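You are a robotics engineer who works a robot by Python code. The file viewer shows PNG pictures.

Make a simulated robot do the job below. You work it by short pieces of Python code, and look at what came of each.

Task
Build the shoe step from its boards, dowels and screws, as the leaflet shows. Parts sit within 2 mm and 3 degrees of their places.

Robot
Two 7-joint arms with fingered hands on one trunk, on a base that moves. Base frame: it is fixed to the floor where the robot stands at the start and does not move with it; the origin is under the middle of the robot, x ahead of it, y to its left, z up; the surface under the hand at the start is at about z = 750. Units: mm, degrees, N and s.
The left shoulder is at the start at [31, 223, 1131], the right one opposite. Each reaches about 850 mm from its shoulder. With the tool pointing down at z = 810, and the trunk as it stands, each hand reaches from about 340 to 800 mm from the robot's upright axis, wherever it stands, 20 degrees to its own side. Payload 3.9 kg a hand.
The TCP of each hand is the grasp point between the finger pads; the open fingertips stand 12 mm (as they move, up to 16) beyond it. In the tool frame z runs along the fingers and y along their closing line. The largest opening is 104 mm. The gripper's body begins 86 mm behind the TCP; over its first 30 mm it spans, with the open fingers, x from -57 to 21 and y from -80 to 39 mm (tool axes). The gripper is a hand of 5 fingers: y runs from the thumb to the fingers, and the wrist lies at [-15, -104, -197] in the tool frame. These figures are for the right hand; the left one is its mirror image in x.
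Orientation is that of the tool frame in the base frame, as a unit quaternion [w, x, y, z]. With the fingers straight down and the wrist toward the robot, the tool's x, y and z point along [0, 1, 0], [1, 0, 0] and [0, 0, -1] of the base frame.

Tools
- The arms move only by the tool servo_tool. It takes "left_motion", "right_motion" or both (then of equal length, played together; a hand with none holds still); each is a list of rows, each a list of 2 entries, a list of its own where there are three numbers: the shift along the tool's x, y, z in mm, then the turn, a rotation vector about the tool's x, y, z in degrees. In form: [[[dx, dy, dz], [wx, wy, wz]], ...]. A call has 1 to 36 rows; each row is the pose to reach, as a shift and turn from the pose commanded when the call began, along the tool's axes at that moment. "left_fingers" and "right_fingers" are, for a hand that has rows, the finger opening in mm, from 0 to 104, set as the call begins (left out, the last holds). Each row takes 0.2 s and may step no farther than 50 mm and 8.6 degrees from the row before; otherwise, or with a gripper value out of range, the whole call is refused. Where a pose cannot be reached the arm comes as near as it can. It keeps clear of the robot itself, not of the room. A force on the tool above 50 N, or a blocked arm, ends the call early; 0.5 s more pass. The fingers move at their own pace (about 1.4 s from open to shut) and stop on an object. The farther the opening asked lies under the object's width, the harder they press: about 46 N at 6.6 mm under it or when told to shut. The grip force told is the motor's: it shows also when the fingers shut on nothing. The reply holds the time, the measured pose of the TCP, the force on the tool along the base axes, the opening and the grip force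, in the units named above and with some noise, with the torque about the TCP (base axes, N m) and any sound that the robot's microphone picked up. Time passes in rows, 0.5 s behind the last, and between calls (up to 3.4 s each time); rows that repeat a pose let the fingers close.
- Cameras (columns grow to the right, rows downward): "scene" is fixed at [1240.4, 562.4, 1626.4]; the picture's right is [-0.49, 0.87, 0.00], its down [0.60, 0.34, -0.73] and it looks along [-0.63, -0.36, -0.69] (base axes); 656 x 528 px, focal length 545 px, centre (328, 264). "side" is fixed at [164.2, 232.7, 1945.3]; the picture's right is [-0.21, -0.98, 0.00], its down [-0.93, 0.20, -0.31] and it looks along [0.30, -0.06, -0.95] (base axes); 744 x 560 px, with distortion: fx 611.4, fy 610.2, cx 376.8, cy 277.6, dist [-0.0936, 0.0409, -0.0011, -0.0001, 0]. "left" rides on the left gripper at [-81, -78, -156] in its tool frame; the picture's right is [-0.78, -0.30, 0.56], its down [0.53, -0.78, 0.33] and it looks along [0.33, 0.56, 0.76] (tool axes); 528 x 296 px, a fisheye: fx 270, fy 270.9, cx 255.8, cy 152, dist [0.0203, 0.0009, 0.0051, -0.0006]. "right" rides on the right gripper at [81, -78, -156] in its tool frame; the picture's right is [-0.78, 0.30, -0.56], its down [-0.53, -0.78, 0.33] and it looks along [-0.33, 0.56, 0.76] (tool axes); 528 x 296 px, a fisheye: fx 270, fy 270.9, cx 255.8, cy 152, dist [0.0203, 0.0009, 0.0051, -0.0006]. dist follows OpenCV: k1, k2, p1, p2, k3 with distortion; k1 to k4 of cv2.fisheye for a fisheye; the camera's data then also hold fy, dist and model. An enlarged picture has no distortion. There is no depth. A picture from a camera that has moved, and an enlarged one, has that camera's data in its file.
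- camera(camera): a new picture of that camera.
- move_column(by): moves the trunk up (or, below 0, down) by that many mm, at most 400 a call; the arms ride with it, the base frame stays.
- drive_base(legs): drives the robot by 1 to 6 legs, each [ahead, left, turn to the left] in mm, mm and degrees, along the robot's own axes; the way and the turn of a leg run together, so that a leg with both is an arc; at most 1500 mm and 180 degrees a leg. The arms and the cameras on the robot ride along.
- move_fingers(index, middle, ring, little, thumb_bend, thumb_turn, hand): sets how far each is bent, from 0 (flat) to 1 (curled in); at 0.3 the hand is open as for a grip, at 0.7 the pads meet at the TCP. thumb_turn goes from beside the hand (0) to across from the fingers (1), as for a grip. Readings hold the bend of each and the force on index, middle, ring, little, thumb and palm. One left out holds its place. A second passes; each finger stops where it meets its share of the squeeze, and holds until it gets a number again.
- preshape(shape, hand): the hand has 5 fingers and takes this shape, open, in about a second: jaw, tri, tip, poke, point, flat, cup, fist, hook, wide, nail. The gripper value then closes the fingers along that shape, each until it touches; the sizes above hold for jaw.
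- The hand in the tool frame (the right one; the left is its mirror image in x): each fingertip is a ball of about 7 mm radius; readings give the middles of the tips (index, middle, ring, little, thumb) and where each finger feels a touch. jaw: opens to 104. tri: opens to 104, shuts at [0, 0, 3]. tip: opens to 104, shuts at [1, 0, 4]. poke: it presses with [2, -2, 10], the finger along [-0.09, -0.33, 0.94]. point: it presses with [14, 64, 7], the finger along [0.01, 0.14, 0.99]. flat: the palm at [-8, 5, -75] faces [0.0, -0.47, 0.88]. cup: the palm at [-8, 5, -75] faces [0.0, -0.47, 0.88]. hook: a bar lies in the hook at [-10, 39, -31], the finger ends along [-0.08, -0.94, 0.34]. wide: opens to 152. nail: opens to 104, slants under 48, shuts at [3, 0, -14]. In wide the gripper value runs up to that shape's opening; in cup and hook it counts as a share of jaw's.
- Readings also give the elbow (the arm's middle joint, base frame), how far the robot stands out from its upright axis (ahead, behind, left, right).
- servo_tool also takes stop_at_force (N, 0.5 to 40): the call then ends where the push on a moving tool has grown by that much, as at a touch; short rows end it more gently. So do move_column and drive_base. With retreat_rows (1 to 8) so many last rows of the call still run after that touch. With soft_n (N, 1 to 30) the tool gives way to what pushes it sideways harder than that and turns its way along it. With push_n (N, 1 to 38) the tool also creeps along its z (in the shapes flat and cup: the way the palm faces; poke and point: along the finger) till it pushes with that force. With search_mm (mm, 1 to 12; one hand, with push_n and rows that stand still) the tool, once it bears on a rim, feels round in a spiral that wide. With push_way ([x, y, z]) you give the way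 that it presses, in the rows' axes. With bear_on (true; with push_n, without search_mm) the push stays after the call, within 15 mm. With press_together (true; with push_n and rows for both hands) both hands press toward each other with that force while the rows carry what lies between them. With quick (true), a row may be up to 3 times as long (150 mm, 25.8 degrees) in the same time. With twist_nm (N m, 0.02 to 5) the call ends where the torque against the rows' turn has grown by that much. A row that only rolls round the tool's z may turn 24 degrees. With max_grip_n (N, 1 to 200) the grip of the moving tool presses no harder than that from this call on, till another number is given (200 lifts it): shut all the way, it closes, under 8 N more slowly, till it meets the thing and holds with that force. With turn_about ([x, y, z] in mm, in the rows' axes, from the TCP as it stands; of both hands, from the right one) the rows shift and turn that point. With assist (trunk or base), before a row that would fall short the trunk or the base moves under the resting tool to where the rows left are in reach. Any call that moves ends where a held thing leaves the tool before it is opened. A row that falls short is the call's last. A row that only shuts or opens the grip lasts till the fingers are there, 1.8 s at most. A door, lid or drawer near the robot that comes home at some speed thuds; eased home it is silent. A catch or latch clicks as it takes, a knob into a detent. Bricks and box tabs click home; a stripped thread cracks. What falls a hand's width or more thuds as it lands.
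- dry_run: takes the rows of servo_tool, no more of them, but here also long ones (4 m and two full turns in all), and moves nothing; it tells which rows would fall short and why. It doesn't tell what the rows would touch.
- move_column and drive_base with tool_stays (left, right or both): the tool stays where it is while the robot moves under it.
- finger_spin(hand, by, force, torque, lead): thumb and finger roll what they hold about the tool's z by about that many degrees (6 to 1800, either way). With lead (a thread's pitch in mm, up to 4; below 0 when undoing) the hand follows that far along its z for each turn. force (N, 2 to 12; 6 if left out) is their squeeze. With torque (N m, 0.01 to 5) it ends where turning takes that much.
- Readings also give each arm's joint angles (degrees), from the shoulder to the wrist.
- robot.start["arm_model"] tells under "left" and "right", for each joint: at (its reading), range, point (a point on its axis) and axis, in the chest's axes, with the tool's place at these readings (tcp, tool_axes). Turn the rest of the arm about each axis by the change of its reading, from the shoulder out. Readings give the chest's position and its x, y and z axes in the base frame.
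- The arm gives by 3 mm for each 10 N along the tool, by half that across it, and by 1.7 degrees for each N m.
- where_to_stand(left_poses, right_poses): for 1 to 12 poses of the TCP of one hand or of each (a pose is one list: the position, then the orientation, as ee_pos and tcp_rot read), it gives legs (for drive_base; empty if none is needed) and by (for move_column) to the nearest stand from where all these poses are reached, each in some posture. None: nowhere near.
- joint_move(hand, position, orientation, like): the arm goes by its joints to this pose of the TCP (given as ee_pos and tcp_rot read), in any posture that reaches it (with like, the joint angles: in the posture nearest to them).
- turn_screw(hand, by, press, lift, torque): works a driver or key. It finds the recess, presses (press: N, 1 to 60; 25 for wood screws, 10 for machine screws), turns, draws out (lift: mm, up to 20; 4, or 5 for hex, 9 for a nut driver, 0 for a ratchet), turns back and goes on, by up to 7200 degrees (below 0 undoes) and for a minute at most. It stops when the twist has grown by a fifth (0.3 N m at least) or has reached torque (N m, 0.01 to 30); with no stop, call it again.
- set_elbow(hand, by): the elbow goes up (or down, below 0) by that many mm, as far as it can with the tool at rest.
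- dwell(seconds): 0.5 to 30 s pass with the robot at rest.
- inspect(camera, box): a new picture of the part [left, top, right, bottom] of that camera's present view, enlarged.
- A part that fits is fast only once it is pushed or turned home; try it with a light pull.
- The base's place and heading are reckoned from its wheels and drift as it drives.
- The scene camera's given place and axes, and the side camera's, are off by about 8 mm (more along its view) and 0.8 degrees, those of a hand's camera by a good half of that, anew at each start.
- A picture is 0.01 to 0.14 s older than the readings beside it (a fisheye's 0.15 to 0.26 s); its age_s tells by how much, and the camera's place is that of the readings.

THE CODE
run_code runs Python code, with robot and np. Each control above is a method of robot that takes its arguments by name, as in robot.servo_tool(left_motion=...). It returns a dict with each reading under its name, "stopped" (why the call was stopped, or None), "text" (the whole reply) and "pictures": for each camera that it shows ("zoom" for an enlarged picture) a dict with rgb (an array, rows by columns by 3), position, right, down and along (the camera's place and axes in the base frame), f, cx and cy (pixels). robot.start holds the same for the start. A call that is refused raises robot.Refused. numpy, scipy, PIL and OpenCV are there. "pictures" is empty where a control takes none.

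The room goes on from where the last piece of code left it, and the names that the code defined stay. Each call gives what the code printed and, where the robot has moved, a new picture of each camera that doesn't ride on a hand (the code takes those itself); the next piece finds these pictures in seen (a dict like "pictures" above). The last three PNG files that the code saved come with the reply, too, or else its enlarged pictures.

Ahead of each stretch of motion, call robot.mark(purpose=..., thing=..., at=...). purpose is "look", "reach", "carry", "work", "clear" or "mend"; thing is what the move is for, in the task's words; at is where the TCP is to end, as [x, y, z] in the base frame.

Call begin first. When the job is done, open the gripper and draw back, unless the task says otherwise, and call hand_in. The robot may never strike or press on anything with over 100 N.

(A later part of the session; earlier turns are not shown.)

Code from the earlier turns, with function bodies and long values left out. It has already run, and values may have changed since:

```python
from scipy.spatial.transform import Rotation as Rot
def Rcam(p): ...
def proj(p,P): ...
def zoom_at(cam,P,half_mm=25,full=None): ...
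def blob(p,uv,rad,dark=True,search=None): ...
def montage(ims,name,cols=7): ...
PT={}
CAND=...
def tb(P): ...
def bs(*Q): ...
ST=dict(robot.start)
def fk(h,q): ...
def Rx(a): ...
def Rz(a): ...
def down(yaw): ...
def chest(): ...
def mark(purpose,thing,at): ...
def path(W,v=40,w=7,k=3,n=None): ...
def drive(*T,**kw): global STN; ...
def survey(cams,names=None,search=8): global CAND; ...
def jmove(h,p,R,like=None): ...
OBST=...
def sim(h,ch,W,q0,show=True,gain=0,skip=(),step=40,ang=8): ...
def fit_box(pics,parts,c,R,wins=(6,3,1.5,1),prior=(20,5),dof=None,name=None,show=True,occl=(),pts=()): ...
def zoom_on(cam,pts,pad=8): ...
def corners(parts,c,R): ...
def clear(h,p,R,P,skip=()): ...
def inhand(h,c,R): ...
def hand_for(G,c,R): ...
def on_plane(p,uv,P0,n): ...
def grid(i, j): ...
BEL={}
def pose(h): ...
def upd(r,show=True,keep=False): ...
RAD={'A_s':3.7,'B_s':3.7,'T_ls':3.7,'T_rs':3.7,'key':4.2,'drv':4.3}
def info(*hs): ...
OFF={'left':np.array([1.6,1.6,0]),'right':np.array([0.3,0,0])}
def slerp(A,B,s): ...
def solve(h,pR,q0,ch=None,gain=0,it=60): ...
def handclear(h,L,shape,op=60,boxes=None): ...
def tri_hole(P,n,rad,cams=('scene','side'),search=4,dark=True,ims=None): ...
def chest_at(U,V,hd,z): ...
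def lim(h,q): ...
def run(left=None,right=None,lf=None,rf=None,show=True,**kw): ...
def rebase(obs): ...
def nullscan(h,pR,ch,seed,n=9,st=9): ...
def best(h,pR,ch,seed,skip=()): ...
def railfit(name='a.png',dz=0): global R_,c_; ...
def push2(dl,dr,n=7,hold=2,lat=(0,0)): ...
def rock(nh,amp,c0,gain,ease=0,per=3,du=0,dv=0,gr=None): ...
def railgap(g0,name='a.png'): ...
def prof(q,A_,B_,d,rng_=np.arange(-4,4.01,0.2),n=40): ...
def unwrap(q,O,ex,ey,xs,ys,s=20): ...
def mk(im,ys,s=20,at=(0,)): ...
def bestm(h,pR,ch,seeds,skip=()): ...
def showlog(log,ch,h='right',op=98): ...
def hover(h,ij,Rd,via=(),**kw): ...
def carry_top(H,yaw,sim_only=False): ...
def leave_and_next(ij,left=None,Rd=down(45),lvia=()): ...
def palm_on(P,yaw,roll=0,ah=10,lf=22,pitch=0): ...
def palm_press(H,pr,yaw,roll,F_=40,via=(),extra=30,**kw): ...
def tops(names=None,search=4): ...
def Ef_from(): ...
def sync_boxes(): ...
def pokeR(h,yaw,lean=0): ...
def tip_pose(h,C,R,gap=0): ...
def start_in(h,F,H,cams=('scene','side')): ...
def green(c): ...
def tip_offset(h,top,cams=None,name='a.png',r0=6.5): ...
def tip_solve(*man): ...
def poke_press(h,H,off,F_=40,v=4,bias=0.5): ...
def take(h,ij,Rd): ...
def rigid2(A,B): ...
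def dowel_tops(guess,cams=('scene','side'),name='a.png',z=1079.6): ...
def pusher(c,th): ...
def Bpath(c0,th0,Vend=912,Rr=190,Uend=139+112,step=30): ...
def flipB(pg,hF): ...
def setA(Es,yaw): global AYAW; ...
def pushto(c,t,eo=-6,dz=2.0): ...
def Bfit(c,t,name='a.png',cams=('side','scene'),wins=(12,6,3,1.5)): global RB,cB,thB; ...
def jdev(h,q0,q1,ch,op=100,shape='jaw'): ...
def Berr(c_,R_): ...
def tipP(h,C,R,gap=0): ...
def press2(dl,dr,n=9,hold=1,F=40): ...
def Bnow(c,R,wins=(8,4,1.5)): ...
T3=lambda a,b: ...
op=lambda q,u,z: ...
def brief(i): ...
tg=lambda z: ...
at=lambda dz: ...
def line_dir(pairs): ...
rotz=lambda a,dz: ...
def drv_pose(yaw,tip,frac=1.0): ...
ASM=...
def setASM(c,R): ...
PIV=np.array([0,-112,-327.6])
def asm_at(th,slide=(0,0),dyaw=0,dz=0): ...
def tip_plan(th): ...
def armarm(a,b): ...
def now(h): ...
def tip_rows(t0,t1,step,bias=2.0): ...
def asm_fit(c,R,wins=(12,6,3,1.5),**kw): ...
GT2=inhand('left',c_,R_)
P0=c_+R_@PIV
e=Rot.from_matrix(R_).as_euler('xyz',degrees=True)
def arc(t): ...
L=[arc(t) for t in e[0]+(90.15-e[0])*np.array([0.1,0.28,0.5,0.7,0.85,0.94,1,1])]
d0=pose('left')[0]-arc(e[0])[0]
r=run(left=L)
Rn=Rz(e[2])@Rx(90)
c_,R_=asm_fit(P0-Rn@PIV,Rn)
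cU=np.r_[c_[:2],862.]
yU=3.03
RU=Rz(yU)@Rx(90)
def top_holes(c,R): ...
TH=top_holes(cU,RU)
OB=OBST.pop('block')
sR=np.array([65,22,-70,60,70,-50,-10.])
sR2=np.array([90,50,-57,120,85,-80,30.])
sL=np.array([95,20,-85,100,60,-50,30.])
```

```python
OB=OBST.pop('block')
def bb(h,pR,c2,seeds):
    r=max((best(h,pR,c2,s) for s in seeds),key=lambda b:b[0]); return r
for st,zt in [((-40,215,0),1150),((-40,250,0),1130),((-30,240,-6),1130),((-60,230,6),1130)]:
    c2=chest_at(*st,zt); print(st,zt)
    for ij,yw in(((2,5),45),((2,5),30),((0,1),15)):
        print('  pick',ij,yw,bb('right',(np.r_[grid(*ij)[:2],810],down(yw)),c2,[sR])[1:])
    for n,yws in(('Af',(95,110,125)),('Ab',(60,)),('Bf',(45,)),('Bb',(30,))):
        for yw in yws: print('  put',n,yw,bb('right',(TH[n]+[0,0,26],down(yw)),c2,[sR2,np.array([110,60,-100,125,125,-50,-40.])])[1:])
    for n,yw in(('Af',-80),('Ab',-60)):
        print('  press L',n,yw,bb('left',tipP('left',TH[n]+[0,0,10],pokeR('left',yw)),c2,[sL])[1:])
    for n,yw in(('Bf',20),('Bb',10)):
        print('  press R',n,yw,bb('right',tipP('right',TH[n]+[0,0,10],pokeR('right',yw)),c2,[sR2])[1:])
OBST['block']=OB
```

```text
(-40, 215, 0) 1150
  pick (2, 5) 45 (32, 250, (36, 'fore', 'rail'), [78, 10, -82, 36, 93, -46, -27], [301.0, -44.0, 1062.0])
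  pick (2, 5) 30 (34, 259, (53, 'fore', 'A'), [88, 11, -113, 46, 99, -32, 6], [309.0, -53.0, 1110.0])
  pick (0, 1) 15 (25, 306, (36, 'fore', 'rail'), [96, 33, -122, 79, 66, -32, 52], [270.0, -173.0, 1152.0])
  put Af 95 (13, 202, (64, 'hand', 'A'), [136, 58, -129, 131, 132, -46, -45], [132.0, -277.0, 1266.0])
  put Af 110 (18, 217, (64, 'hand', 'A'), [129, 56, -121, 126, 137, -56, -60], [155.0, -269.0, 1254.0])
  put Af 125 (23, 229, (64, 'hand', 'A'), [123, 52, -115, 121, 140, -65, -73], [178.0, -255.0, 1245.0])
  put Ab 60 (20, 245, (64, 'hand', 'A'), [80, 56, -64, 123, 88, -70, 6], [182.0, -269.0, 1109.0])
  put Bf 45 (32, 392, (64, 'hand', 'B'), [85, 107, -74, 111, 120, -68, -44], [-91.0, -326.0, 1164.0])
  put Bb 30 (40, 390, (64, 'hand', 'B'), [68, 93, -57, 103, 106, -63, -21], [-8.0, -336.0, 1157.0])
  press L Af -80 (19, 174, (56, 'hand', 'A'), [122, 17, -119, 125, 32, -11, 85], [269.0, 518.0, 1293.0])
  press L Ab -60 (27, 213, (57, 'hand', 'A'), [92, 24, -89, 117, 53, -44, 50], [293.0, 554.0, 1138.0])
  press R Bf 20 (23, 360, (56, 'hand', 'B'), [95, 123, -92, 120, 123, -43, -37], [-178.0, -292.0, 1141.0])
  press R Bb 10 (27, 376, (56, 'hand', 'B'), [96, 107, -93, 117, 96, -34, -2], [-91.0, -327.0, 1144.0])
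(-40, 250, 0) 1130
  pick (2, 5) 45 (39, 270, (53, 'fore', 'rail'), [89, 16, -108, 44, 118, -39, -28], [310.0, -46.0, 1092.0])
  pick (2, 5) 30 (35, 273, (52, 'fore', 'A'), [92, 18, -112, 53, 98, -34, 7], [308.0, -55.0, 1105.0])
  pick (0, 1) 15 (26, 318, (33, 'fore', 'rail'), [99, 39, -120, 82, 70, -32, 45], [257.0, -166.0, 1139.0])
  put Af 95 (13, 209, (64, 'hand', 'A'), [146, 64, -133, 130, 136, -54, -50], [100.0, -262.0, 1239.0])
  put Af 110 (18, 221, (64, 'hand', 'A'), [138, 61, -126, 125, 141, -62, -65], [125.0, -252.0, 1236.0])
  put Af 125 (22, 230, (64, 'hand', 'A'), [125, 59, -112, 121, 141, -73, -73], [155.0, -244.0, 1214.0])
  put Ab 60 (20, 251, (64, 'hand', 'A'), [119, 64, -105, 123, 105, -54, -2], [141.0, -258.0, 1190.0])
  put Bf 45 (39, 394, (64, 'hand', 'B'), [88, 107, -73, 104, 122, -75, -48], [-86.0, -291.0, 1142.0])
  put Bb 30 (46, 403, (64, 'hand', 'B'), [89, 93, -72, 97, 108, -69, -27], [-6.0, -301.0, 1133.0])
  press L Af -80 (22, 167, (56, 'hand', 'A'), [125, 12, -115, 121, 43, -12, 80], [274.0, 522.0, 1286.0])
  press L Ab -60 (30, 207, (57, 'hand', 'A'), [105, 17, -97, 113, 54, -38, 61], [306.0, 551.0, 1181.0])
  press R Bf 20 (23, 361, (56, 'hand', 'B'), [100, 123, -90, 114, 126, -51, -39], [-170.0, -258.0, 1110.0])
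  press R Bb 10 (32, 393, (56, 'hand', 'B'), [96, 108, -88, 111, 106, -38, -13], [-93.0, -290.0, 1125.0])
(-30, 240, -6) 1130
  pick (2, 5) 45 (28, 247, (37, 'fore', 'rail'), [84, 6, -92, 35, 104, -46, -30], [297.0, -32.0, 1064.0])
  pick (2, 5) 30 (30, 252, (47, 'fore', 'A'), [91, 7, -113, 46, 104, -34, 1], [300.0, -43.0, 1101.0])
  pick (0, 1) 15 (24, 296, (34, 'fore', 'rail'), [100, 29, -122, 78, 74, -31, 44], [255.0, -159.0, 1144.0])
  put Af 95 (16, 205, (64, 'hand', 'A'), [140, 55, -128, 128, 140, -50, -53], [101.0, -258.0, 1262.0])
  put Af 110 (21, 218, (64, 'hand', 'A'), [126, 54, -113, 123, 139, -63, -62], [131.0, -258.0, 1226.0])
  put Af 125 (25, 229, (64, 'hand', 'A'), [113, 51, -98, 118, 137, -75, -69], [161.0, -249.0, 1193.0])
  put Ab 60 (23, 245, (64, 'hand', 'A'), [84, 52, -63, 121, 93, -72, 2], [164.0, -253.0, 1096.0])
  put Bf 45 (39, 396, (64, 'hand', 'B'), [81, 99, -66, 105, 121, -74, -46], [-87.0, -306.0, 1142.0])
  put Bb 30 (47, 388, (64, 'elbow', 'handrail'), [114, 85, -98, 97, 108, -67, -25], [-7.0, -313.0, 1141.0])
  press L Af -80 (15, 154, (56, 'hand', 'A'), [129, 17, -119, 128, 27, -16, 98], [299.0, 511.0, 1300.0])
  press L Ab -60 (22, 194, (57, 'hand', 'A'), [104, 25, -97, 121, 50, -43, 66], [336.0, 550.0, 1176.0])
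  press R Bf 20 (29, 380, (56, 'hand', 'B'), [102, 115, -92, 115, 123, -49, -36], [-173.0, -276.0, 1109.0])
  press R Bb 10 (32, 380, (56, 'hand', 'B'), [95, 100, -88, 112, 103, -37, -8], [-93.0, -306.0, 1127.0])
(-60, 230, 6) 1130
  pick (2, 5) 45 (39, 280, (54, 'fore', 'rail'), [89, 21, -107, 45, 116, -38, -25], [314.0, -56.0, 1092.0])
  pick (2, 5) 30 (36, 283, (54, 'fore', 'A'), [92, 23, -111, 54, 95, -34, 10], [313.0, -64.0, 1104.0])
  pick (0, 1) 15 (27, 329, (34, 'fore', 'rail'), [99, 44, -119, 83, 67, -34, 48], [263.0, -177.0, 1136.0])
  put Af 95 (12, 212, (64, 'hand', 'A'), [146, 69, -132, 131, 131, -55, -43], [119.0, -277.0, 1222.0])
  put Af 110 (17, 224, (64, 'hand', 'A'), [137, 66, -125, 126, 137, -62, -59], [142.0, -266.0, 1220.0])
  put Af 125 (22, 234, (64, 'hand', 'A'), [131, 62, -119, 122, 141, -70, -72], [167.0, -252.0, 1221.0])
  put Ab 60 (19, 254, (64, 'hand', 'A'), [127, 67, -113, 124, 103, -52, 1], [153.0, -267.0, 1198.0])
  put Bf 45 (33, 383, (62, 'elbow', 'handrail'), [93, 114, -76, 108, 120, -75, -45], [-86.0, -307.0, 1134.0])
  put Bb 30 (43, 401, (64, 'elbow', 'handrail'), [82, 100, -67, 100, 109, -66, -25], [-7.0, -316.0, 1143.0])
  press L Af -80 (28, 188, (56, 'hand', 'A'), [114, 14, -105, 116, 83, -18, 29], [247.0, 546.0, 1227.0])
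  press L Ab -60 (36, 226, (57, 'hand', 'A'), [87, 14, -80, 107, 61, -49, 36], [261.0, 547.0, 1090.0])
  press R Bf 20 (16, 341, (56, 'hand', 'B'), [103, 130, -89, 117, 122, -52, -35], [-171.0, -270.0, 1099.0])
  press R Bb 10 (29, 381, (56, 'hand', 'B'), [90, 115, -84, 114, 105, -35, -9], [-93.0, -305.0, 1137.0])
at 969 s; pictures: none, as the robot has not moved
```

```python
print({k:v for k,v in RAD.items()}); print({n:tb(PT[n]).round(1).tolist() for n in PT if n[0] in 'hS'})
for i,j in [(0,3),(0,4),(0,5),(1,3),(2,3),(1,2),(1,4),(1,1),(2,2),(0,0),(1,0)]:
    P=np.r_[grid(i,j)[:2],796.1]; out=[]
    for cam in('scene','side'):
        q=zoom_at(cam,bs(P),20); k=q['f']/((bs(P)-q['position'])@Rcam(q))[2]; b=blob(q,proj(q,bs(P))[0],3.9*0.85*k,True,4*k)
        if b is None: continue
        d=q['position']-bs(P); Q=(bs(P)-q['position'])@Rcam(q); rr=b[1]/k/np.sqrt(abs(d[2])/np.linalg.norm(d)*np.linalg.norm(Q)/Q[2])
        out.append((on_plane(q,[b[0]],P,np.array([0,0,1.]))[0],rr,b[2]))
    print(i,j,P[:2].round(1),[((o[0]-P)[:2].round(2).tolist(),round(o[1],2),int(o[2])) for o in out])
    n='h%d%d'%(i,j)
    if n not in PT and len(out)==2: PT[n]=bs(np.mean([o[0] for o in out],0)); RAD[n]=float(np.mean([o[1] for o in out]))
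MK=['h12','h14','h11','h22','h03','h04','h05','h13','h23','h00','h10']
pl,Rl=pose('left'); Rpk=down(-75)
Wl=[(pl+[0,1,78],Rl),(np.array([338,-140,1030.]),slerp(Rl,Rpk,0.3)),(np.array([340,30,1075.]),slerp(Rl,Rpk,0.8)),(np.array([340,140,1085.]),Rpk)]
ql,log=sim('left',chest(),[(pl,Rl)]+Wl,np.array(ST['left_joint angles']),show=False); nr=now('right')
for l in log: print(l[0].round(0),l[2].round(0).astype(int),l[5],armarm(l,nr),handclear('left',[l[:2]],'jaw',56))
```

```text
{'A_s': 3.7, 'B_s': 3.7, 'T_ls': 3.7, 'T_rs': 3.7, 'key': 4.2, 'drv': 4.3, 'h12': 4.45, 'E_s': 2.6, 'Bs': 5.4}
{'S1': [577.0, 95.7, 805.1], 'S2': [608.7, 124.4, 805.1], 'S3': [605.1, 34.4, 805.1], 'S4': [636.3, 63.1, 805.1], 'h12': [606.3, 64.3, 796.1], 'h14': [608.8, 124.3, 796.1], 'h11': [605.1, 34.3, 796.1], 'h22': [636.2, 63.0, 796.1], 'S9': [333.4, 69.1, 1085.6]}
0 3 [577.1  95.7] [([0.47, -0.14], np.float64(3.95), 93), ([0.5, -0.15], np.float64(3.95), 100)]
0 4 [578.3 125.7] [([0.51, -0.17], np.float64(4.43), 95), ([0.51, -0.15], np.float64(4.44), 95)]
0 5 [579.5 155.7] [([0.58, -0.17], np.float64(4.42), 94), ([0.63, -0.07], np.float64(4.44), 91)]
1 3 [607.4  94.4] [([0.2, -0.08], np.float64(4.44), 100), ([0.26, -0.14], np.float64(4.44), 96)]
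2 3 [637.6  93.1] [([-0.09, -0.11], np.float64(4.4), 87), ([0.02, -0.13], np.float64(4.43), 84)]
1 2 [606.2  64.4] [([0.08, -0.17], np.float64(4.42), 92), ([0.16, 0.01], np.float64(4.44), 91)]
1 4 [608.6 124.4] [([0.25, -0.12], np.float64(3.92), 97), ([0.35, -0.1], np.float64(3.95), 97)]
1 1 [605.   34.4] [([0.04, -0.09], np.float64(3.96), 91), ([0.21, -0.07], np.float64(3.95), 93)]
2 2 [636.4  63.1] [([-0.17, -0.11], np.float64(3.9), 90), ([-0.14, -0.07], np.float64(3.95), 92)]
0 0 [573.5   5.7] [([0.27, -0.01], np.float64(4.41), 100), ([0.41, -0.17], np.float64(4.44), 106)]
1 0 [603.8   4.4] [([0.04, -0.05], np.float64(4.41), 96), ([0.05, -0.13], np.float64(4.44), 93)]
[ 335. -239.  954.] [ 83  -5 -83  76  61 -59   2] (19, 'hand', 'B') (84, 'wrist', 'hand') [15]
[ 335. -238.  993.] [ 87  -5 -80  77  64 -62   2] (58, 'hand', 'B') (63, 'wrist', 'hand') [20]
[ 336. -205. 1005.] [ 87   0 -79  84  66 -64   5] (71, 'hand', 'B') (79, 'hand', 'hand') [17]
[ 337. -173. 1018.] [ 87   6 -77  90  67 -67   7] (91, 'hand', 'B') (93, 'hand', 'hand') [34]
[ 338. -140. 1030.] [ 88  11 -75  96  69 -69   9] (116, 'hand', 'B') (111, 'hand', 'hand') [64]
[ 338. -106. 1039.] [ 88  16 -74 101  72 -70  11] (130, 'hand', 'rail') (136, 'hand', 'hand') [81]
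[ 339.  -72. 1048.] [ 88  22 -72 105  75 -72  12] (137, 'hand', 'rail') (164, 'hand', 'hand') [87]
[ 339.  -38. 1057.] [ 88  27 -70 109  78 -73  12] (145, 'hand', 'rail') (194, 'hand', 'hand') [94]
[ 340.   -4. 1066.] [ 88  33 -67 113  81 -74  12] (152, 'hand', 'A') (225, 'hand', 'hand') [90]
[ 340.   30. 1075.] [ 88  38 -65 115  85 -75  11] (148, 'hand', 'A') (257, 'hand', 'hand') [89]
[ 340.   67. 1078.] [ 87  45 -63 118  89 -76   9] (144, 'hand', 'A') (292, 'hand', 'hand') [92]
[ 340.  103. 1082.] [ 86  51 -60 120  93 -76   7] (146, 'hand', 'A') (328, 'hand', 'hand') [95]
[ 340.  140. 1085.] [ 85  58 -58 121  98 -77   3] (153, 'hand', 'A') (330, 'upper', 'upper') [98]
at 969 s; pictures: 3412_zoom.png, 3414_zoom.png, 3416_zoom.png
```

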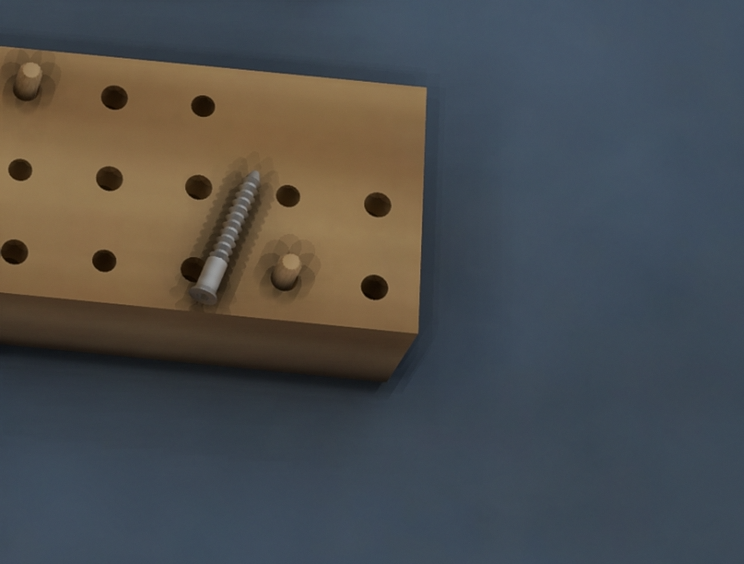

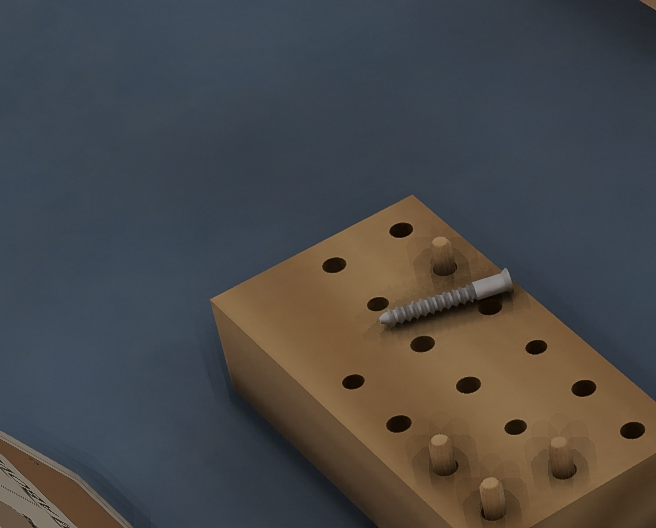

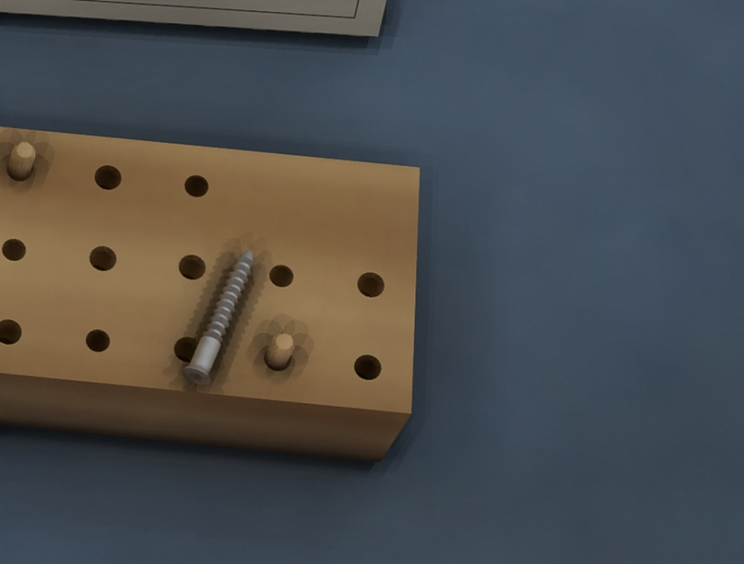

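```python
pl,Rl=pose('left'); mark('clear','shoe step',[340,140,1085])
Wl=[(pl+[0,1,95],Rl),(np.array([338,-140,1040.]),slerp(Rl,Rpk,0.3)),(np.array([340,30,1095.]),slerp(Rl,Rpk,0.8)),(np.array([340,130,1110.]),Rpk)]
L=[(pl+[0,0,-1.5],Rl)]*4+path([(pl+[0,0,-1.5],Rl)]+Wl,v=38,w=7,k=3)
run(left=L,lf=58)
S10=(-42,245,0); mark('reach','dowel',[*grid(1,5)[:2],810])
drive(S10); r=upd(robot.move_column(by=float(round(1135-chest()[0][2])))); print(chest()[0]); info()
PT.pop('S9',None)
survey(['left','right'],[n for n in PT if n.startswith('T_') or n=='key' or n in MK],14)
```

```text
t=973.4  
left p [ 334.8  129.  1111.7] read-p [0. 0. 0.] dR [0. 0. 0.] F [ 0.2 -0.1  0. ] M [ 0.    0.03 -0.01] gap 58.2 grip 0.1 ff [0.1, 0.0, 0.0, 0.0, 0.0, 0.0] q [95, 56, -65, 120, 102, -75, 5] elb [ 255.  507. 1189.]
t=975.2  
legs [[8.9, 158.8, 14.2]] stand (array([-39.5 , 246.41]), np.float64(-0.24468030979402652))
t=976.4  
[ -50.32  246.27 1134.1 ]
left p [ 343.7  384.  1072.7] read-p [0. 0. 0.] dR [0. 0. 0.] F [ 0.3 -0.6 -0.2] M [ 0.04 -0.02 -0.01] gap 58.2 grip 0.0 ff [0.0, 0.1, 0.0, 0.1, 0.0, 0.1] q [81, 50, -44, 121, 96, -88, 8] elb [ 211.  711. 1091.]
right p [ 390.1  -43.6 1101.4] read-p [0. 0. 0.] dR [0. 0. 0.] F [-0.  -0.2  0.2] M [-0.04 -0.02 -0.02] gap 27.0 grip 0.0 ff [0.1, 0.0, 0.1, 0.0, 0.1, 0.0] q [74, 61, -29, 108, 94, -97, -1] elb [ 151. -260. 1088.]
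at 976 s; pictures: scene, side, a.png
```

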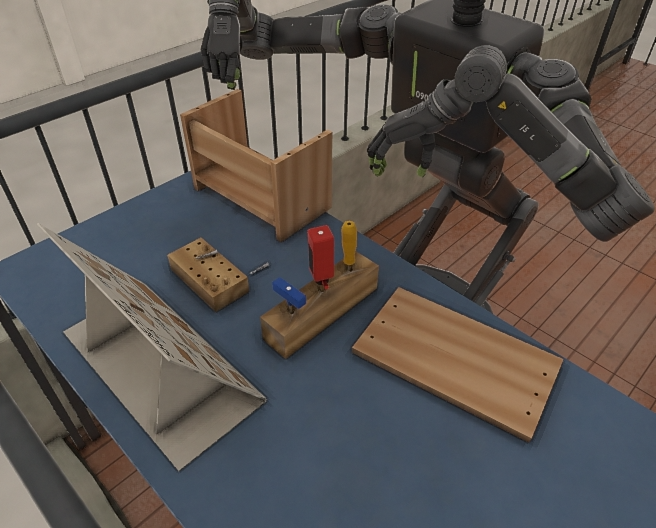

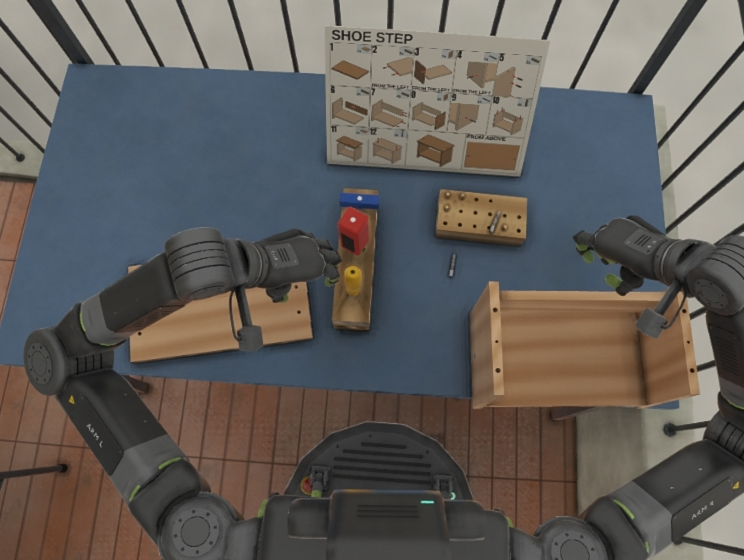

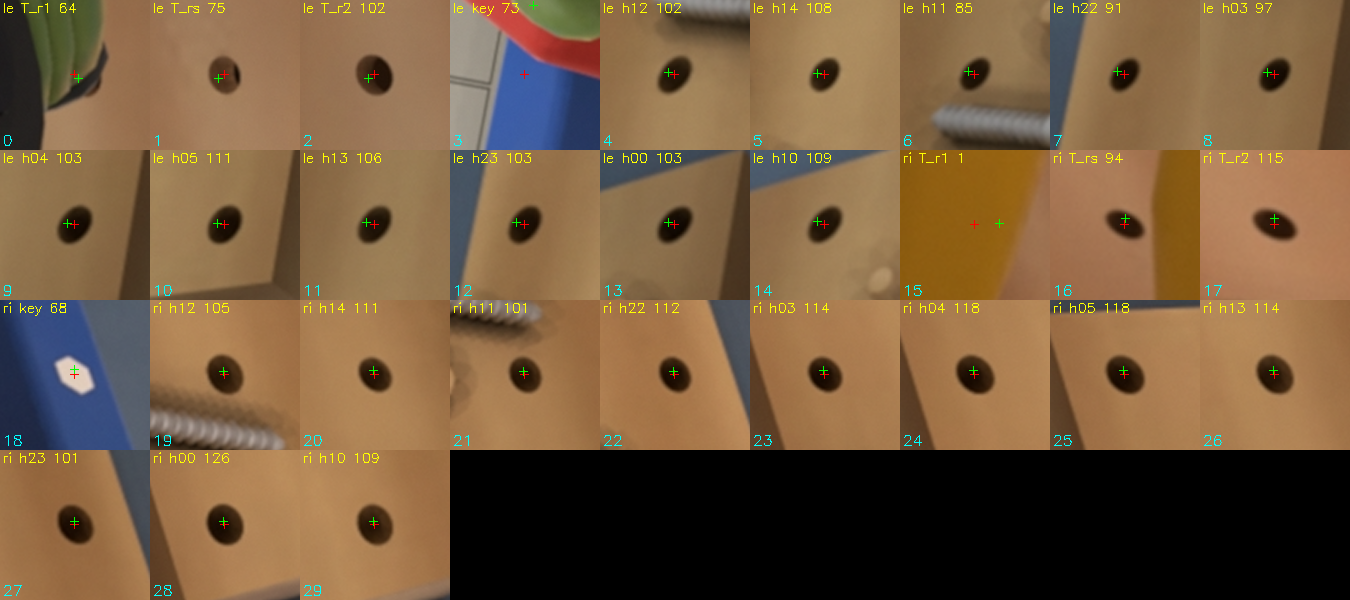

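```python
rebase([c for i,c in enumerate(CAND) if i not in(0,3,15)])
cU,RU=asm_fit(cU,RU,wins=(6,3,1.5)); setASM(cU,RU); TH=top_holes(cU,RU); ims=[]
for n,P in TH.items():
    X,res,pp=tri_hole(P,np.array([0,0,1.]),2.6 if n[1]=='s' else 4.2,search=4,ims=ims); print(n,P.round(1),None if X is None else (X-P).round(2),res,[(x-P)[:2].round(2).tolist() for x in pp])
montage(ims,'b.png',6)
```

```text
base [ 0.17  0.67 -0.05  1.69] res [0.55 0.66 0.58 0.61 0.55 0.68 0.71 0.62 0.73 0.8  0.84 0.7  0.79 0.53 0.57 0.71 0.88 0.84 0.81 0.9  0.85 0.76 0.76 0.83 0.69 0.82 0.86] stand (array([-39.42, 247.6 ]), np.float64(-0.3085707309881089))
fit c [ 328.38 -235.66  862.08] axes [[0.9986, 0.0531, -0.0009], [0.0009, 0.0006, 1.0], [0.0531, -0.9986, 0.0005]] n/med [(708, 0.15), (797, 0.26)]
pivot [310.9  91.4 749.9] angles [89.97  0.05  3.04]
Af [256.6  80.5 974. ] [-0.25  0.12  0.01] [0.09, 0.09] [[-0.29, 0.2], [-0.19, 0.04]]
As [303.5  83.  973.9] [-0.26  0.08  0.13] [0.07, 0.07] [[-0.42, 0.0], [-0.19, 0.01]]
Ab [356.5  85.8 973.9] [-0.29  0.19  0.23] [0.09, 0.09] [[-0.56, 0.02], [-0.17, 0.07]]
Bf [ 273.6 -238.5  974.1] [-0.19 -0.06 -0.29] [0.15, 0.15] [[0.15, 0.66], [-0.14, -0.04]]
Bs [ 320.5 -236.   974.1] [-0.16  0.14 -0.03] [0.22, 0.22] [[-0.13, 0.51], [-0.01, -0.04]]
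Bb [ 373.4 -233.2  974. ] [-0.2   0.14 -0.03] [0.18, 0.18] [[-0.18, 0.46], [-0.09, -0.0]]
at 976 s; pictures: a.png, b.png
```

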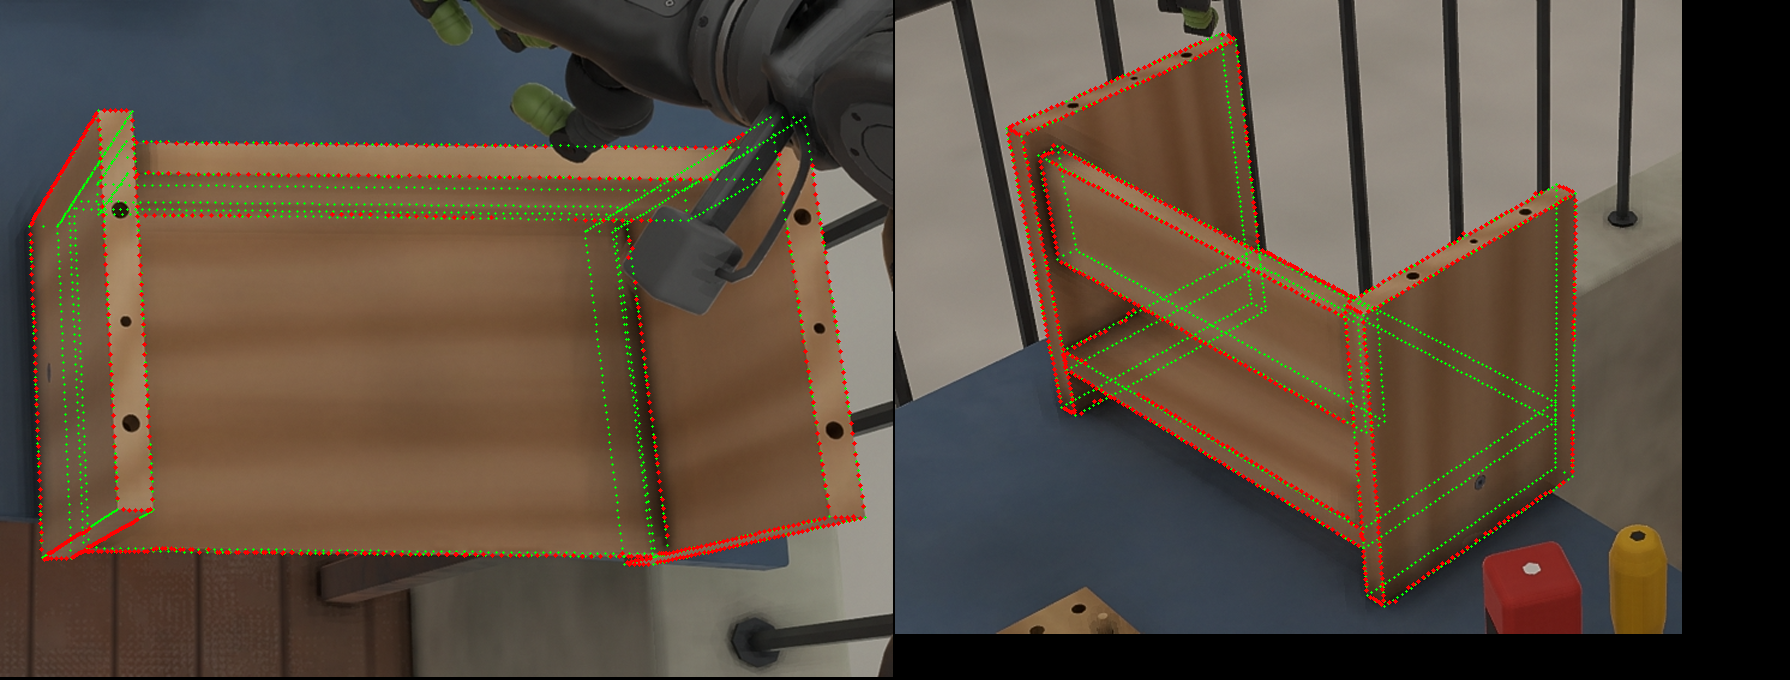

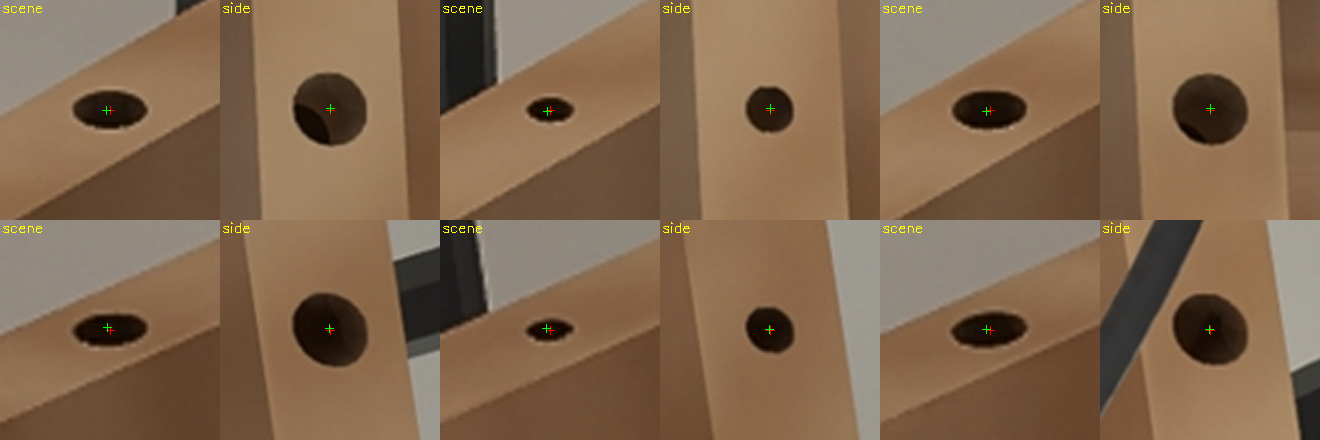

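```python
for n in TH: TH[n]=TH[n]+[-0.2,0.1,0]; TH[n][2]=974.
OB=OBST.pop('block',OB); ch=chest()
def to_block(p,R,ij,Rd):
    D=grid(*ij); D[2]=810
    return [(np.r_[(p[0]*1.2+D[0])/2.2,(p[1]+D[1])/2,1050],slerp(R,Rd,0.5)),(np.r_[D[0]-25,D[1]-10,985],slerp(R,Rd,0.95)),(D+[0,0,75],Rd),(D+[0,0,22]-Rd@OFF['right'],Rd)]
def to_hole(p,R,H,Ri):
    return [(p+[0,0,28],R),(np.r_[p[0]-3,p[1]-3,920],R),(np.r_[p[0]-50,(p[1]*3+H[1])/4,1020],slerp(R,Ri,0.2)),(np.r_[(p[0]+H[0]*1.4)/2.4,(p[1]+2*H[1])/3,1055],slerp(R,Ri,0.6)),(H+[10,0,60],Ri),(H+[0,0,38],Ri)]
JOBS=[((1,5),45,'Af',110),((2,5),45,'Ab',65),((2,4),45,'Bf',45),((0,1),15,'Bb',30)]
q=np.array(ST['right_joint angles']); cur=pose('right')
def summ(log): return min(l[5] for l in log),min(lim('right',l[2]) for l in log),round(max(l[6] for l in log),1),log[-1][2].round(0).astype(int).tolist(),log[-1][3][3].round(0)
for ij,yd,n,yi in JOBS:
    Rd=down(yd); G=(np.r_[grid(*ij)[:2],810],Rd)
    q,log=sim('right',ch,[cur]+to_block(*cur,ij,Rd)+[G],q,show=False); print(ij,summ(log))
    W=to_hole(*G,TH[n],down(yi)); q,log=sim('right',ch,[G]+W+[(TH[n]+[0,0,24],down(yi))],q,show=False); print(n,summ(log)); cur=(TH[n]+[0,0,50],down(yi))
```

```text
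(1, 5) ((-9, 'fore', 'rail'), 19, np.float64(0.0), [66, 17, -52, 56, 64, -60, -20], array([272., -57., 990.]))
Af ((-3, 'elbow', 'B'), 12, np.float64(0.0), [58, 48, -30, 125, 113, -100, -36], array([ 177., -215., 1011.]))
(2, 5) ((-2, 'elbow', 'B'), 14, np.float64(0.0), [70, 11, -51, 41, 66, -59, -29], array([ 288.,  -24., 1009.]))
Ab ((1, 'elbow', 'B'), 21, np.float64(0.0), [61, 49, -34, 121, 88, -89, -5], array([ 181., -217., 1021.]))
(2, 4) ((0, 'fore', 'rail'), 22, np.float64(0.0), [69, 14, -48, 43, 66, -60, -31], array([ 283.,  -42., 1005.]))
Bf ((17, 'fore', 'rail'), 22, np.float64(0.0), [48, 114, -49, 105, 138, -61, -60], array([ -88., -280., 1227.]))
(0, 1) ((18, 'wrist', 'rail'), 3, np.float64(56.3), [-63, 144, 33, 92, 59, -16, 71], array([ 243., -161., 1220.]))
Bb ((38, 'wrist', 'rail'), 3, np.float64(37.8), [-33, 87, 51, 97, 105, -70, -26], array([  -4., -304., 1123.]))
at 976 s; pictures: none, as the robot has not moved
```

```python
cands=nullscan('right',pose('right'),ch,np.array(ST['right_joint angles']),n=12)
for q0 in cands:
    ez=(ch[0]+fk('right',q0)[2]@ch[1].T)[3]
    if ez[2]<1130 or ez[2]>1290: continue
    print('start',q0.round(0).astype(int),ez.round(0)); q=q0; cur=pose('right')
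    for ij,yd,n,yi in JOBS:
        Rd=down(yd); G=(np.r_[grid(*ij)[:2],810],Rd)
        q,log=sim('right',ch,[cur]+to_block(*cur,ij,Rd)+[G],q,show=False); s1=summ(log)
        W=to_hole(*G,TH[n],down(yi)); q,log=sim('right',ch,[G]+W+[(TH[n]+[0,0,24],down(yi))],q,show=False); s2=summ(log); cur=(TH[n]+[0,0,50],down(yi))
        print('   ',ij,s1[0],s1[1],float(s1[2]),int(s1[4][2]),'|',n,s2[0],s2[1],float(s2[2]),s2[3],int(s2[4][2]))
```

```text
start [ 92  69 -55 107 102 -85  -3] [ 118. -277. 1137.]
    (1, 5) (12, 'fore', 'rail') 32 0.0 1025 | Af (31, 'fore', 'rail') 19 0.0 [74, 60, -52, 125, 120, -86, -43] 1080
    (2, 5) (17, 'fore', 'rail') 25 0.0 1033 | Ab (35, 'fore', 'rail') 23 0.0 [79, 59, -58, 121, 96, -73, -5] 1093
    (2, 4) (16, 'fore', 'rail') 30 0.0 1030 | Bf (34, 'fore', 'rail') 33 0.0 [74, 108, -64, 105, 125, -70, -51] 1168
    (0, 1) (1, 'elbow', 'B') 35 0.0 1008 | Bb (4, 'elbow', 'B') 34 0.0 [66, 93, -52, 97, 109, -67, -27] 1141
start [ 99  71 -64 107 104 -82  -4] [ 110. -279. 1150.]
    (1, 5) (19, 'fore', 'rail') 35 0.0 1039 | Af (40, 'fore', 'rail') 19 0.0 [81, 62, -60, 125, 122, -82, -45] 1100
    (2, 5) (23, 'fore', 'rail') 25 0.0 1042 | Ab (42, 'fore', 'rail') 23 0.0 [86, 61, -67, 121, 98, -69, -6] 1113
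    (2, 4) (22, 'fore', 'rail') 30 0.0 1040 | Bf (41, 'fore', 'rail') 35 0.0 [84, 107, -71, 105, 122, -73, -49] 1151
    (0, 1) (9, 'elbow', 'B') 35 0.0 1032 | Bb (15, 'elbow', 'B') 37 0.0 [78, 92, -63, 97, 108, -67, -27] 1138
start [106  72 -73 107 106 -79  -5] [ 104. -281. 1162.]
    (1, 5) (27, 'fore', 'rail') 38 0.0 1054 | Af (47, 'fore', 'rail') 19 0.0 [87, 63, -68, 125, 123, -79, -47] 1118
    (2, 5) (30, 'fore', 'rail') 25 0.0 1052 | Ab (49, 'fore', 'rail') 23 0.0 [93, 62, -76, 121, 101, -65, -7] 1133
    (2, 4) (29, 'fore', 'rail') 30 0.0 1051 | Bf (48, 'fore', 'rail') 33 0.0 [94, 106, -78, 105, 120, -75, -47] 1136
    (0, 1) (15, 'fore', 'rail') 35 0.0 1054 | Bb (33, 'elbow', 'B') 40 0.0 [89, 92, -74, 97, 108, -68, -27] 1136
start [114  72 -82 107 108 -77  -5] [  98. -282. 1174.]
    (1, 5) (34, 'fore', 'rail') 38 0.0 1068 | Af (55, 'fore', 'rail') 19 0.0 [94, 64, -76, 125, 125, -77, -49] 1134
    (2, 5) (36, 'fore', 'rail') 25 0.0 1062 | Ab (56, 'fore', 'rail') 23 0.0 [101, 63, -85, 121, 103, -61, -8] 1151
    (2, 4) (35, 'fore', 'rail') 30 0.0 1061 | Bf (55, 'fore', 'rail') 31 0.0 [103, 106, -85, 105, 118, -78, -46] 1122
    (0, 1) (20, 'fore', 'rail') 35 0.0 1076 | Bb (44, 'fore', 'rail') 40 0.0 [99, 92, -83, 97, 107, -68, -27] 1134
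start [121  72 -91 107 110 -74  -6] [  92. -282. 1185.]
    (1, 5) (41, 'fore', 'rail') 38 0.0 1082 | Af (62, 'fore', 'rail') 19 0.0 [100, 65, -83, 125, 127, -74, -51] 1148
    (2, 5) (42, 'fore', 'rail') 25 0.0 1071 | Ab (62, 'fore', 'rail') 23 0.0 [108, 63, -93, 121, 105, -58, -9] 1168
    (2, 4) (41, 'fore', 'rail') 30 0.0 1071 | Bf (51, 'elbow', 'handrail') 29 0.0 [113, 106, -92, 105, 115, -80, -45] 1109
    (0, 1) (26, 'fore', 'rail') 34 0.0 1097 | Bb (49, 'fore', 'rail') 41 0.0 [109, 92, -93, 97, 107, -68, -26] 1132
start [ 129   72 -100  107  112  -72   -7] [  86. -282. 1196.]
    (1, 5) (48, 'fore', 'rail') 38 0.0 1095 | Af (62, 'hand', 'A') 19 0.0 [106, 65, -90, 125, 129, -72, -53] 1162
    (2, 5) (47, 'fore', 'rail') 25 0.0 1080 | Ab (62, 'hand', 'A') 23 0.0 [114, 63, -101, 121, 107, -55, -10] 1185
    (2, 4) (45, 'fore', 'rail') 30 0.0 1080 | Bf (43, 'elbow', 'handrail') 27 0.0 [122, 106, -98, 105, 113, -83, -44] 1096
    (0, 1) (31, 'fore', 'rail') 33 0.0 1117 | Bb (53, 'fore', 'rail') 37 0.0 [118, 92, -101, 97, 107, -69, -26] 1130
start [ 136   71 -109  107  114  -70   -8] [  81. -281. 1208.]
    (1, 5) (54, 'fore', 'rail') 35 0.0 1106 | Af (62, 'hand', 'A') 19 0.0 [111, 65, -96, 125, 130, -70, -54] 1174
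    (2, 5) (51, 'fore', 'rail') 25 0.0 1088 | Ab (62, 'hand', 'A') 23 0.0 [121, 62, -109, 121, 110, -51, -11] 1202
    (2, 4) (50, 'fore', 'rail') 30 0.0 1089 | Bf (36, 'elbow', 'handrail') 26 0.0 [130, 106, -105, 105, 111, -85, -43] 1084
    (0, 1) (33, 'fore', 'rail') 28 0.0 1136 | Bb (53, 'wrist', 'rail') 29 0.0 [127, 92, -110, 97, 106, -69, -26] 1128
start [ 143   70 -118  107  116  -67   -9] [  76. -279. 1220.]
    (1, 5) (58, 'fore', 'rail') 28 0.0 1117 | Af (62, 'hand', 'A') 19 0.0 [116, 64, -102, 125, 132, -68, -56] 1186
    (2, 5) (55, 'fore', 'rail') 25 0.0 1096 | Ab (62, 'hand', 'A') 23 0.0 [127, 60, -117, 121, 112, -48, -13] 1220
    (2, 4) (53, 'fore', 'rail') 30 0.0 1096 | Bf (30, 'elbow', 'handrail') 24 0.0 [139, 107, -111, 105, 109, -88, -42] 1071
    (0, 1) (35, 'fore', 'rail') 20 0.0 1155 | Bb (53, 'wrist', 'rail') 21 0.0 [136, 92, -119, 97, 106, -70, -26] 1126
start [ 150   69 -127  107  119  -64  -11] [  70. -276. 1235.]
    (1, 5) (61, 'fore', 'A') 20 0.0 1126 | Af (62, 'hand', 'A') 19 0.0 [121, 64, -108, 125, 134, -67, -58] 1198
    (2, 5) (58, 'fore', 'rail') 25 0.0 1102 | Ab (62, 'hand', 'A') 23 0.0 [133, 59, -124, 121, 116, -45, -15] 1237
    (2, 4) (57, 'fore', 'rail') 25 0.0 1103 | Bf (26, 'elbow', 'handrail') 20 0.0 [148, 108, -117, 105, 107, -91, -41] 1057
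    (0, 1) (34, 'elbow', 'handrail') 12 0.0 1174 | Bb (53, 'wrist', 'rail') 13 0.0 [145, 93, -127, 97, 105, -70, -26] 1124
start [ 157   67 -136  107  122  -61  -13] [  64. -271. 1251.]
    (1, 5) (62, 'fore', 'A') 11 0.0 1134 | Af (62, 'hand', 'A') 19 0.0 [125, 63, -113, 125, 135, -65, -60] 1209
    (2, 5) (61, 'fore', 'A') 25 0.0 1108 | Ab (62, 'hand', 'A') 16 0.0 [138, 57, -130, 121, 119, -41, -17] 1255
    (2, 4) (60, 'fore', 'rail') 19 0.0 1109 | Bf (24, 'elbow', 'handrail') 12 0.0 [156, 110, -122, 105, 105, -94, -40] 1042
    (0, 1) (29, 'elbow', 'handrail') 4 0.0 1194 | Bb (53, 'wrist', 'rail') 4 0.0 [155, 93, -137, 97, 105, -71, -26] 1121
at 976 s; pictures: none, as the robot has not moved
```

```python
Rd=down(45); ij=(1,5); D=grid(*ij); D[2]=810
q0,e=solve('right',pose('right'),np.array([125,72,-96,107,111,-73,-6.]),ch)
wp=(D+[-15,-8,190],Rd); q1,log=sim('right',ch,[pose('right'),wp],q0,show=False); print(q1.round(0),log[-1][3][3].round(0))
qn=np.array(ST['right_joint angles']); print(jdev('right',qn,q1,ch,op=30))
cl=[]
for s in np.linspace(0,1,11):
    t,R_,P,A=fk('right',qn+(q1-qn)*s); p_=ch[0]+ch[1]@t; cl.append(clear('right',p_,ch[1]@R_,ch[0]+P@ch[1].T))
print(min(cl)); assert min(cl)[0]>20
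mark('reach','dowel',D)
upd(robot.preshape(shape='tip',hand='right'))
jmove('right',*wp,like=q1)
q2,log=sim('right',chest(),[pose('right'),(np.r_[D[:2],810],Rd)],np.array(ST['right_joint angles']),show=False); print(summ(log)); assert min(l[5] for l in log)[0]>20
Dt=hover('right',ij,Rd)
```

```text
[106.  27. -99.  66. 106. -54.  -9.] [ 282. -109. 1190.]
(36, 995, 999)
(58, 'elbow', 'B')
t=977.2  
t=980.4  
right p [ 594.1  146.6 1000. ] read-p [0. 0. 0.] dR [0. 0. 0.] F [-0.4 -0.   0.5] M [-0.01  0.02 -0.01] gap 97.6 grip 0.0 ff [0.0, 0.0, 0.1, 0.1, 0.0, 0.0] q [103, 28, -94, 67, 102, -57, -8] elb [ 284. -110. 1179.]
((40, 'fore', 'rail'), 45, np.float64(0.0), [85, 22, -97, 56, 98, -40, -16], array([ 294.,  -81., 1080.]))
t=982.5  
right p [610.4 153.8 832. ] read-p [2.8 2.3 0.1] dR [ 0.  -0.4 -0.2] F [-1.   0.1 -0.4] M [-0.01  0.01  0.03] gap 20.6 grip 3.3 ff [0.0, 0.0, 0.0, 0.0, 0.1, 0.1] q [88, 23, -98, 58, 98, -42, -14] elb [ 291.  -86. 1091.]
pnp right off the reading [ 0.24 -3.11  2.2  -0.03  0.01 -0.06] res [0.13 0.06 0.04 0.14 0.1 ]
right at [613.38 152.97 834.3 ]
dowel top [610.1  154.07 810.  ] off grid [ 0.3 -0.3] score 7.7
at 982 s; pictures: scene, side, a.png, b.png
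```

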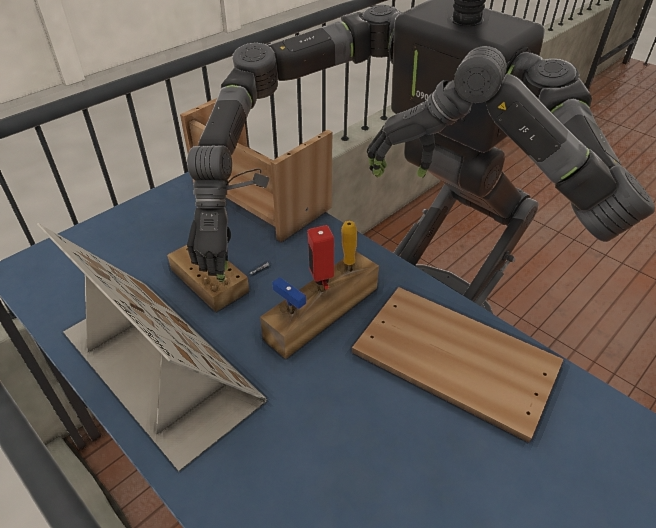

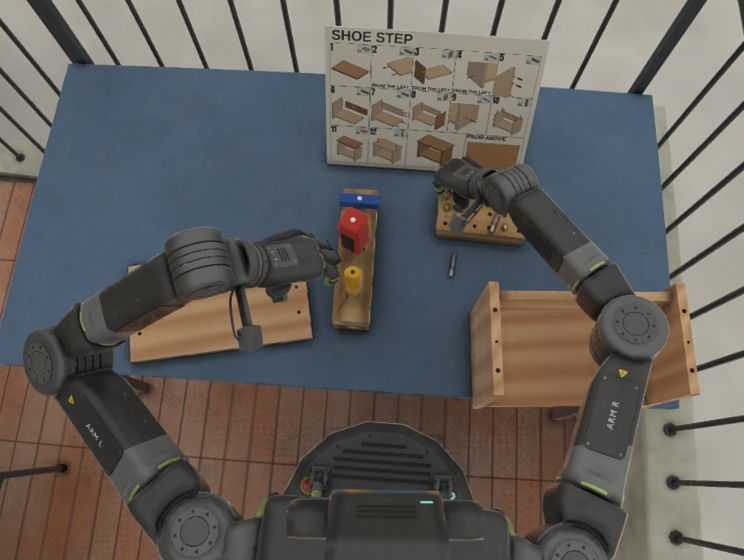

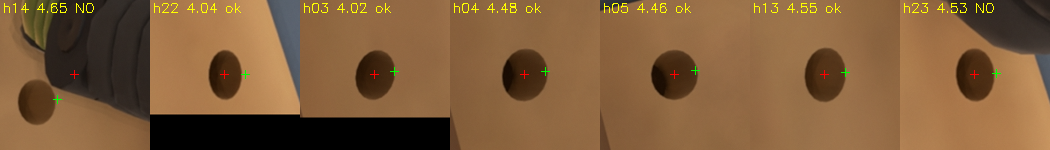

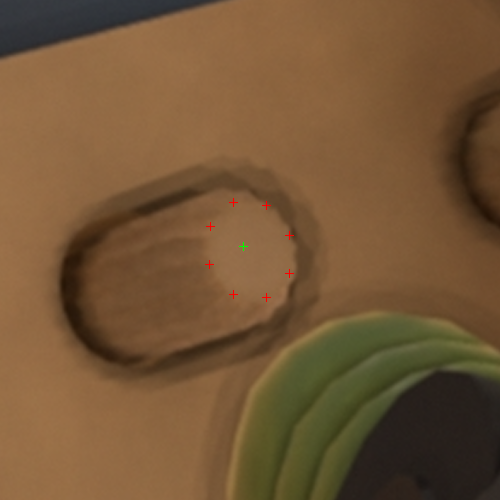

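```python
p,R=take('right',ij,Rd)
```

```text
pnp right off the reading [ 0.35 -3.14  2.12 -0.03 -0.   -0.05] res [0.05 0.02 0.15 0.06 0.08]
right at [613.49 152.94 834.22]
dowel top [610.2  153.97 810.  ] off grid [ 0.4 -0.4] score 5.9
pnp right off the reading [ 2.01 -1.35  1.44 -0.05 -0.05 -0.07] res [0.15 0.16 0.08 0.04 0.04 0.12]
right at [610.17 152.19 810.04]
dowel top [610.4  154.27 810.  ] off grid [0.2 0.3] score 2.6
dowel in hand axes [1.43 1.54 0.04]
t=985.8  {'left_mean force': [-0.03, 0.01, -0.03], 'right_mean force': [0.31, -0.09, 1.59], 'right_touch': [[0.7, 5.9, 5.5], None, None, None, [0.2, -2.0, 4.3]]}
right p [610.2 152.2 810. ] read-p [-2.1  1.  -1. ] dR [0.1 0.  0.1] F [0.6 0.2 1.7] M [ 0.03 -0.04 -0.03] gap 0.2 grip 4.5 ff [8.0, 0.0, 0.1, 0.0, 6.6, 0.1] q [85, 22, -97, 56, 98, -41, -16] elb [ 292.  -81. 1078.]
[[1.5, 9.2, 5.0], [0.3, -8.5, 3.6]] [[0.7, 5.9, 5.5], None, None, None, [0.2, -2.0, 4.3]]
at 986 s; pictures: scene, side, b.png
```

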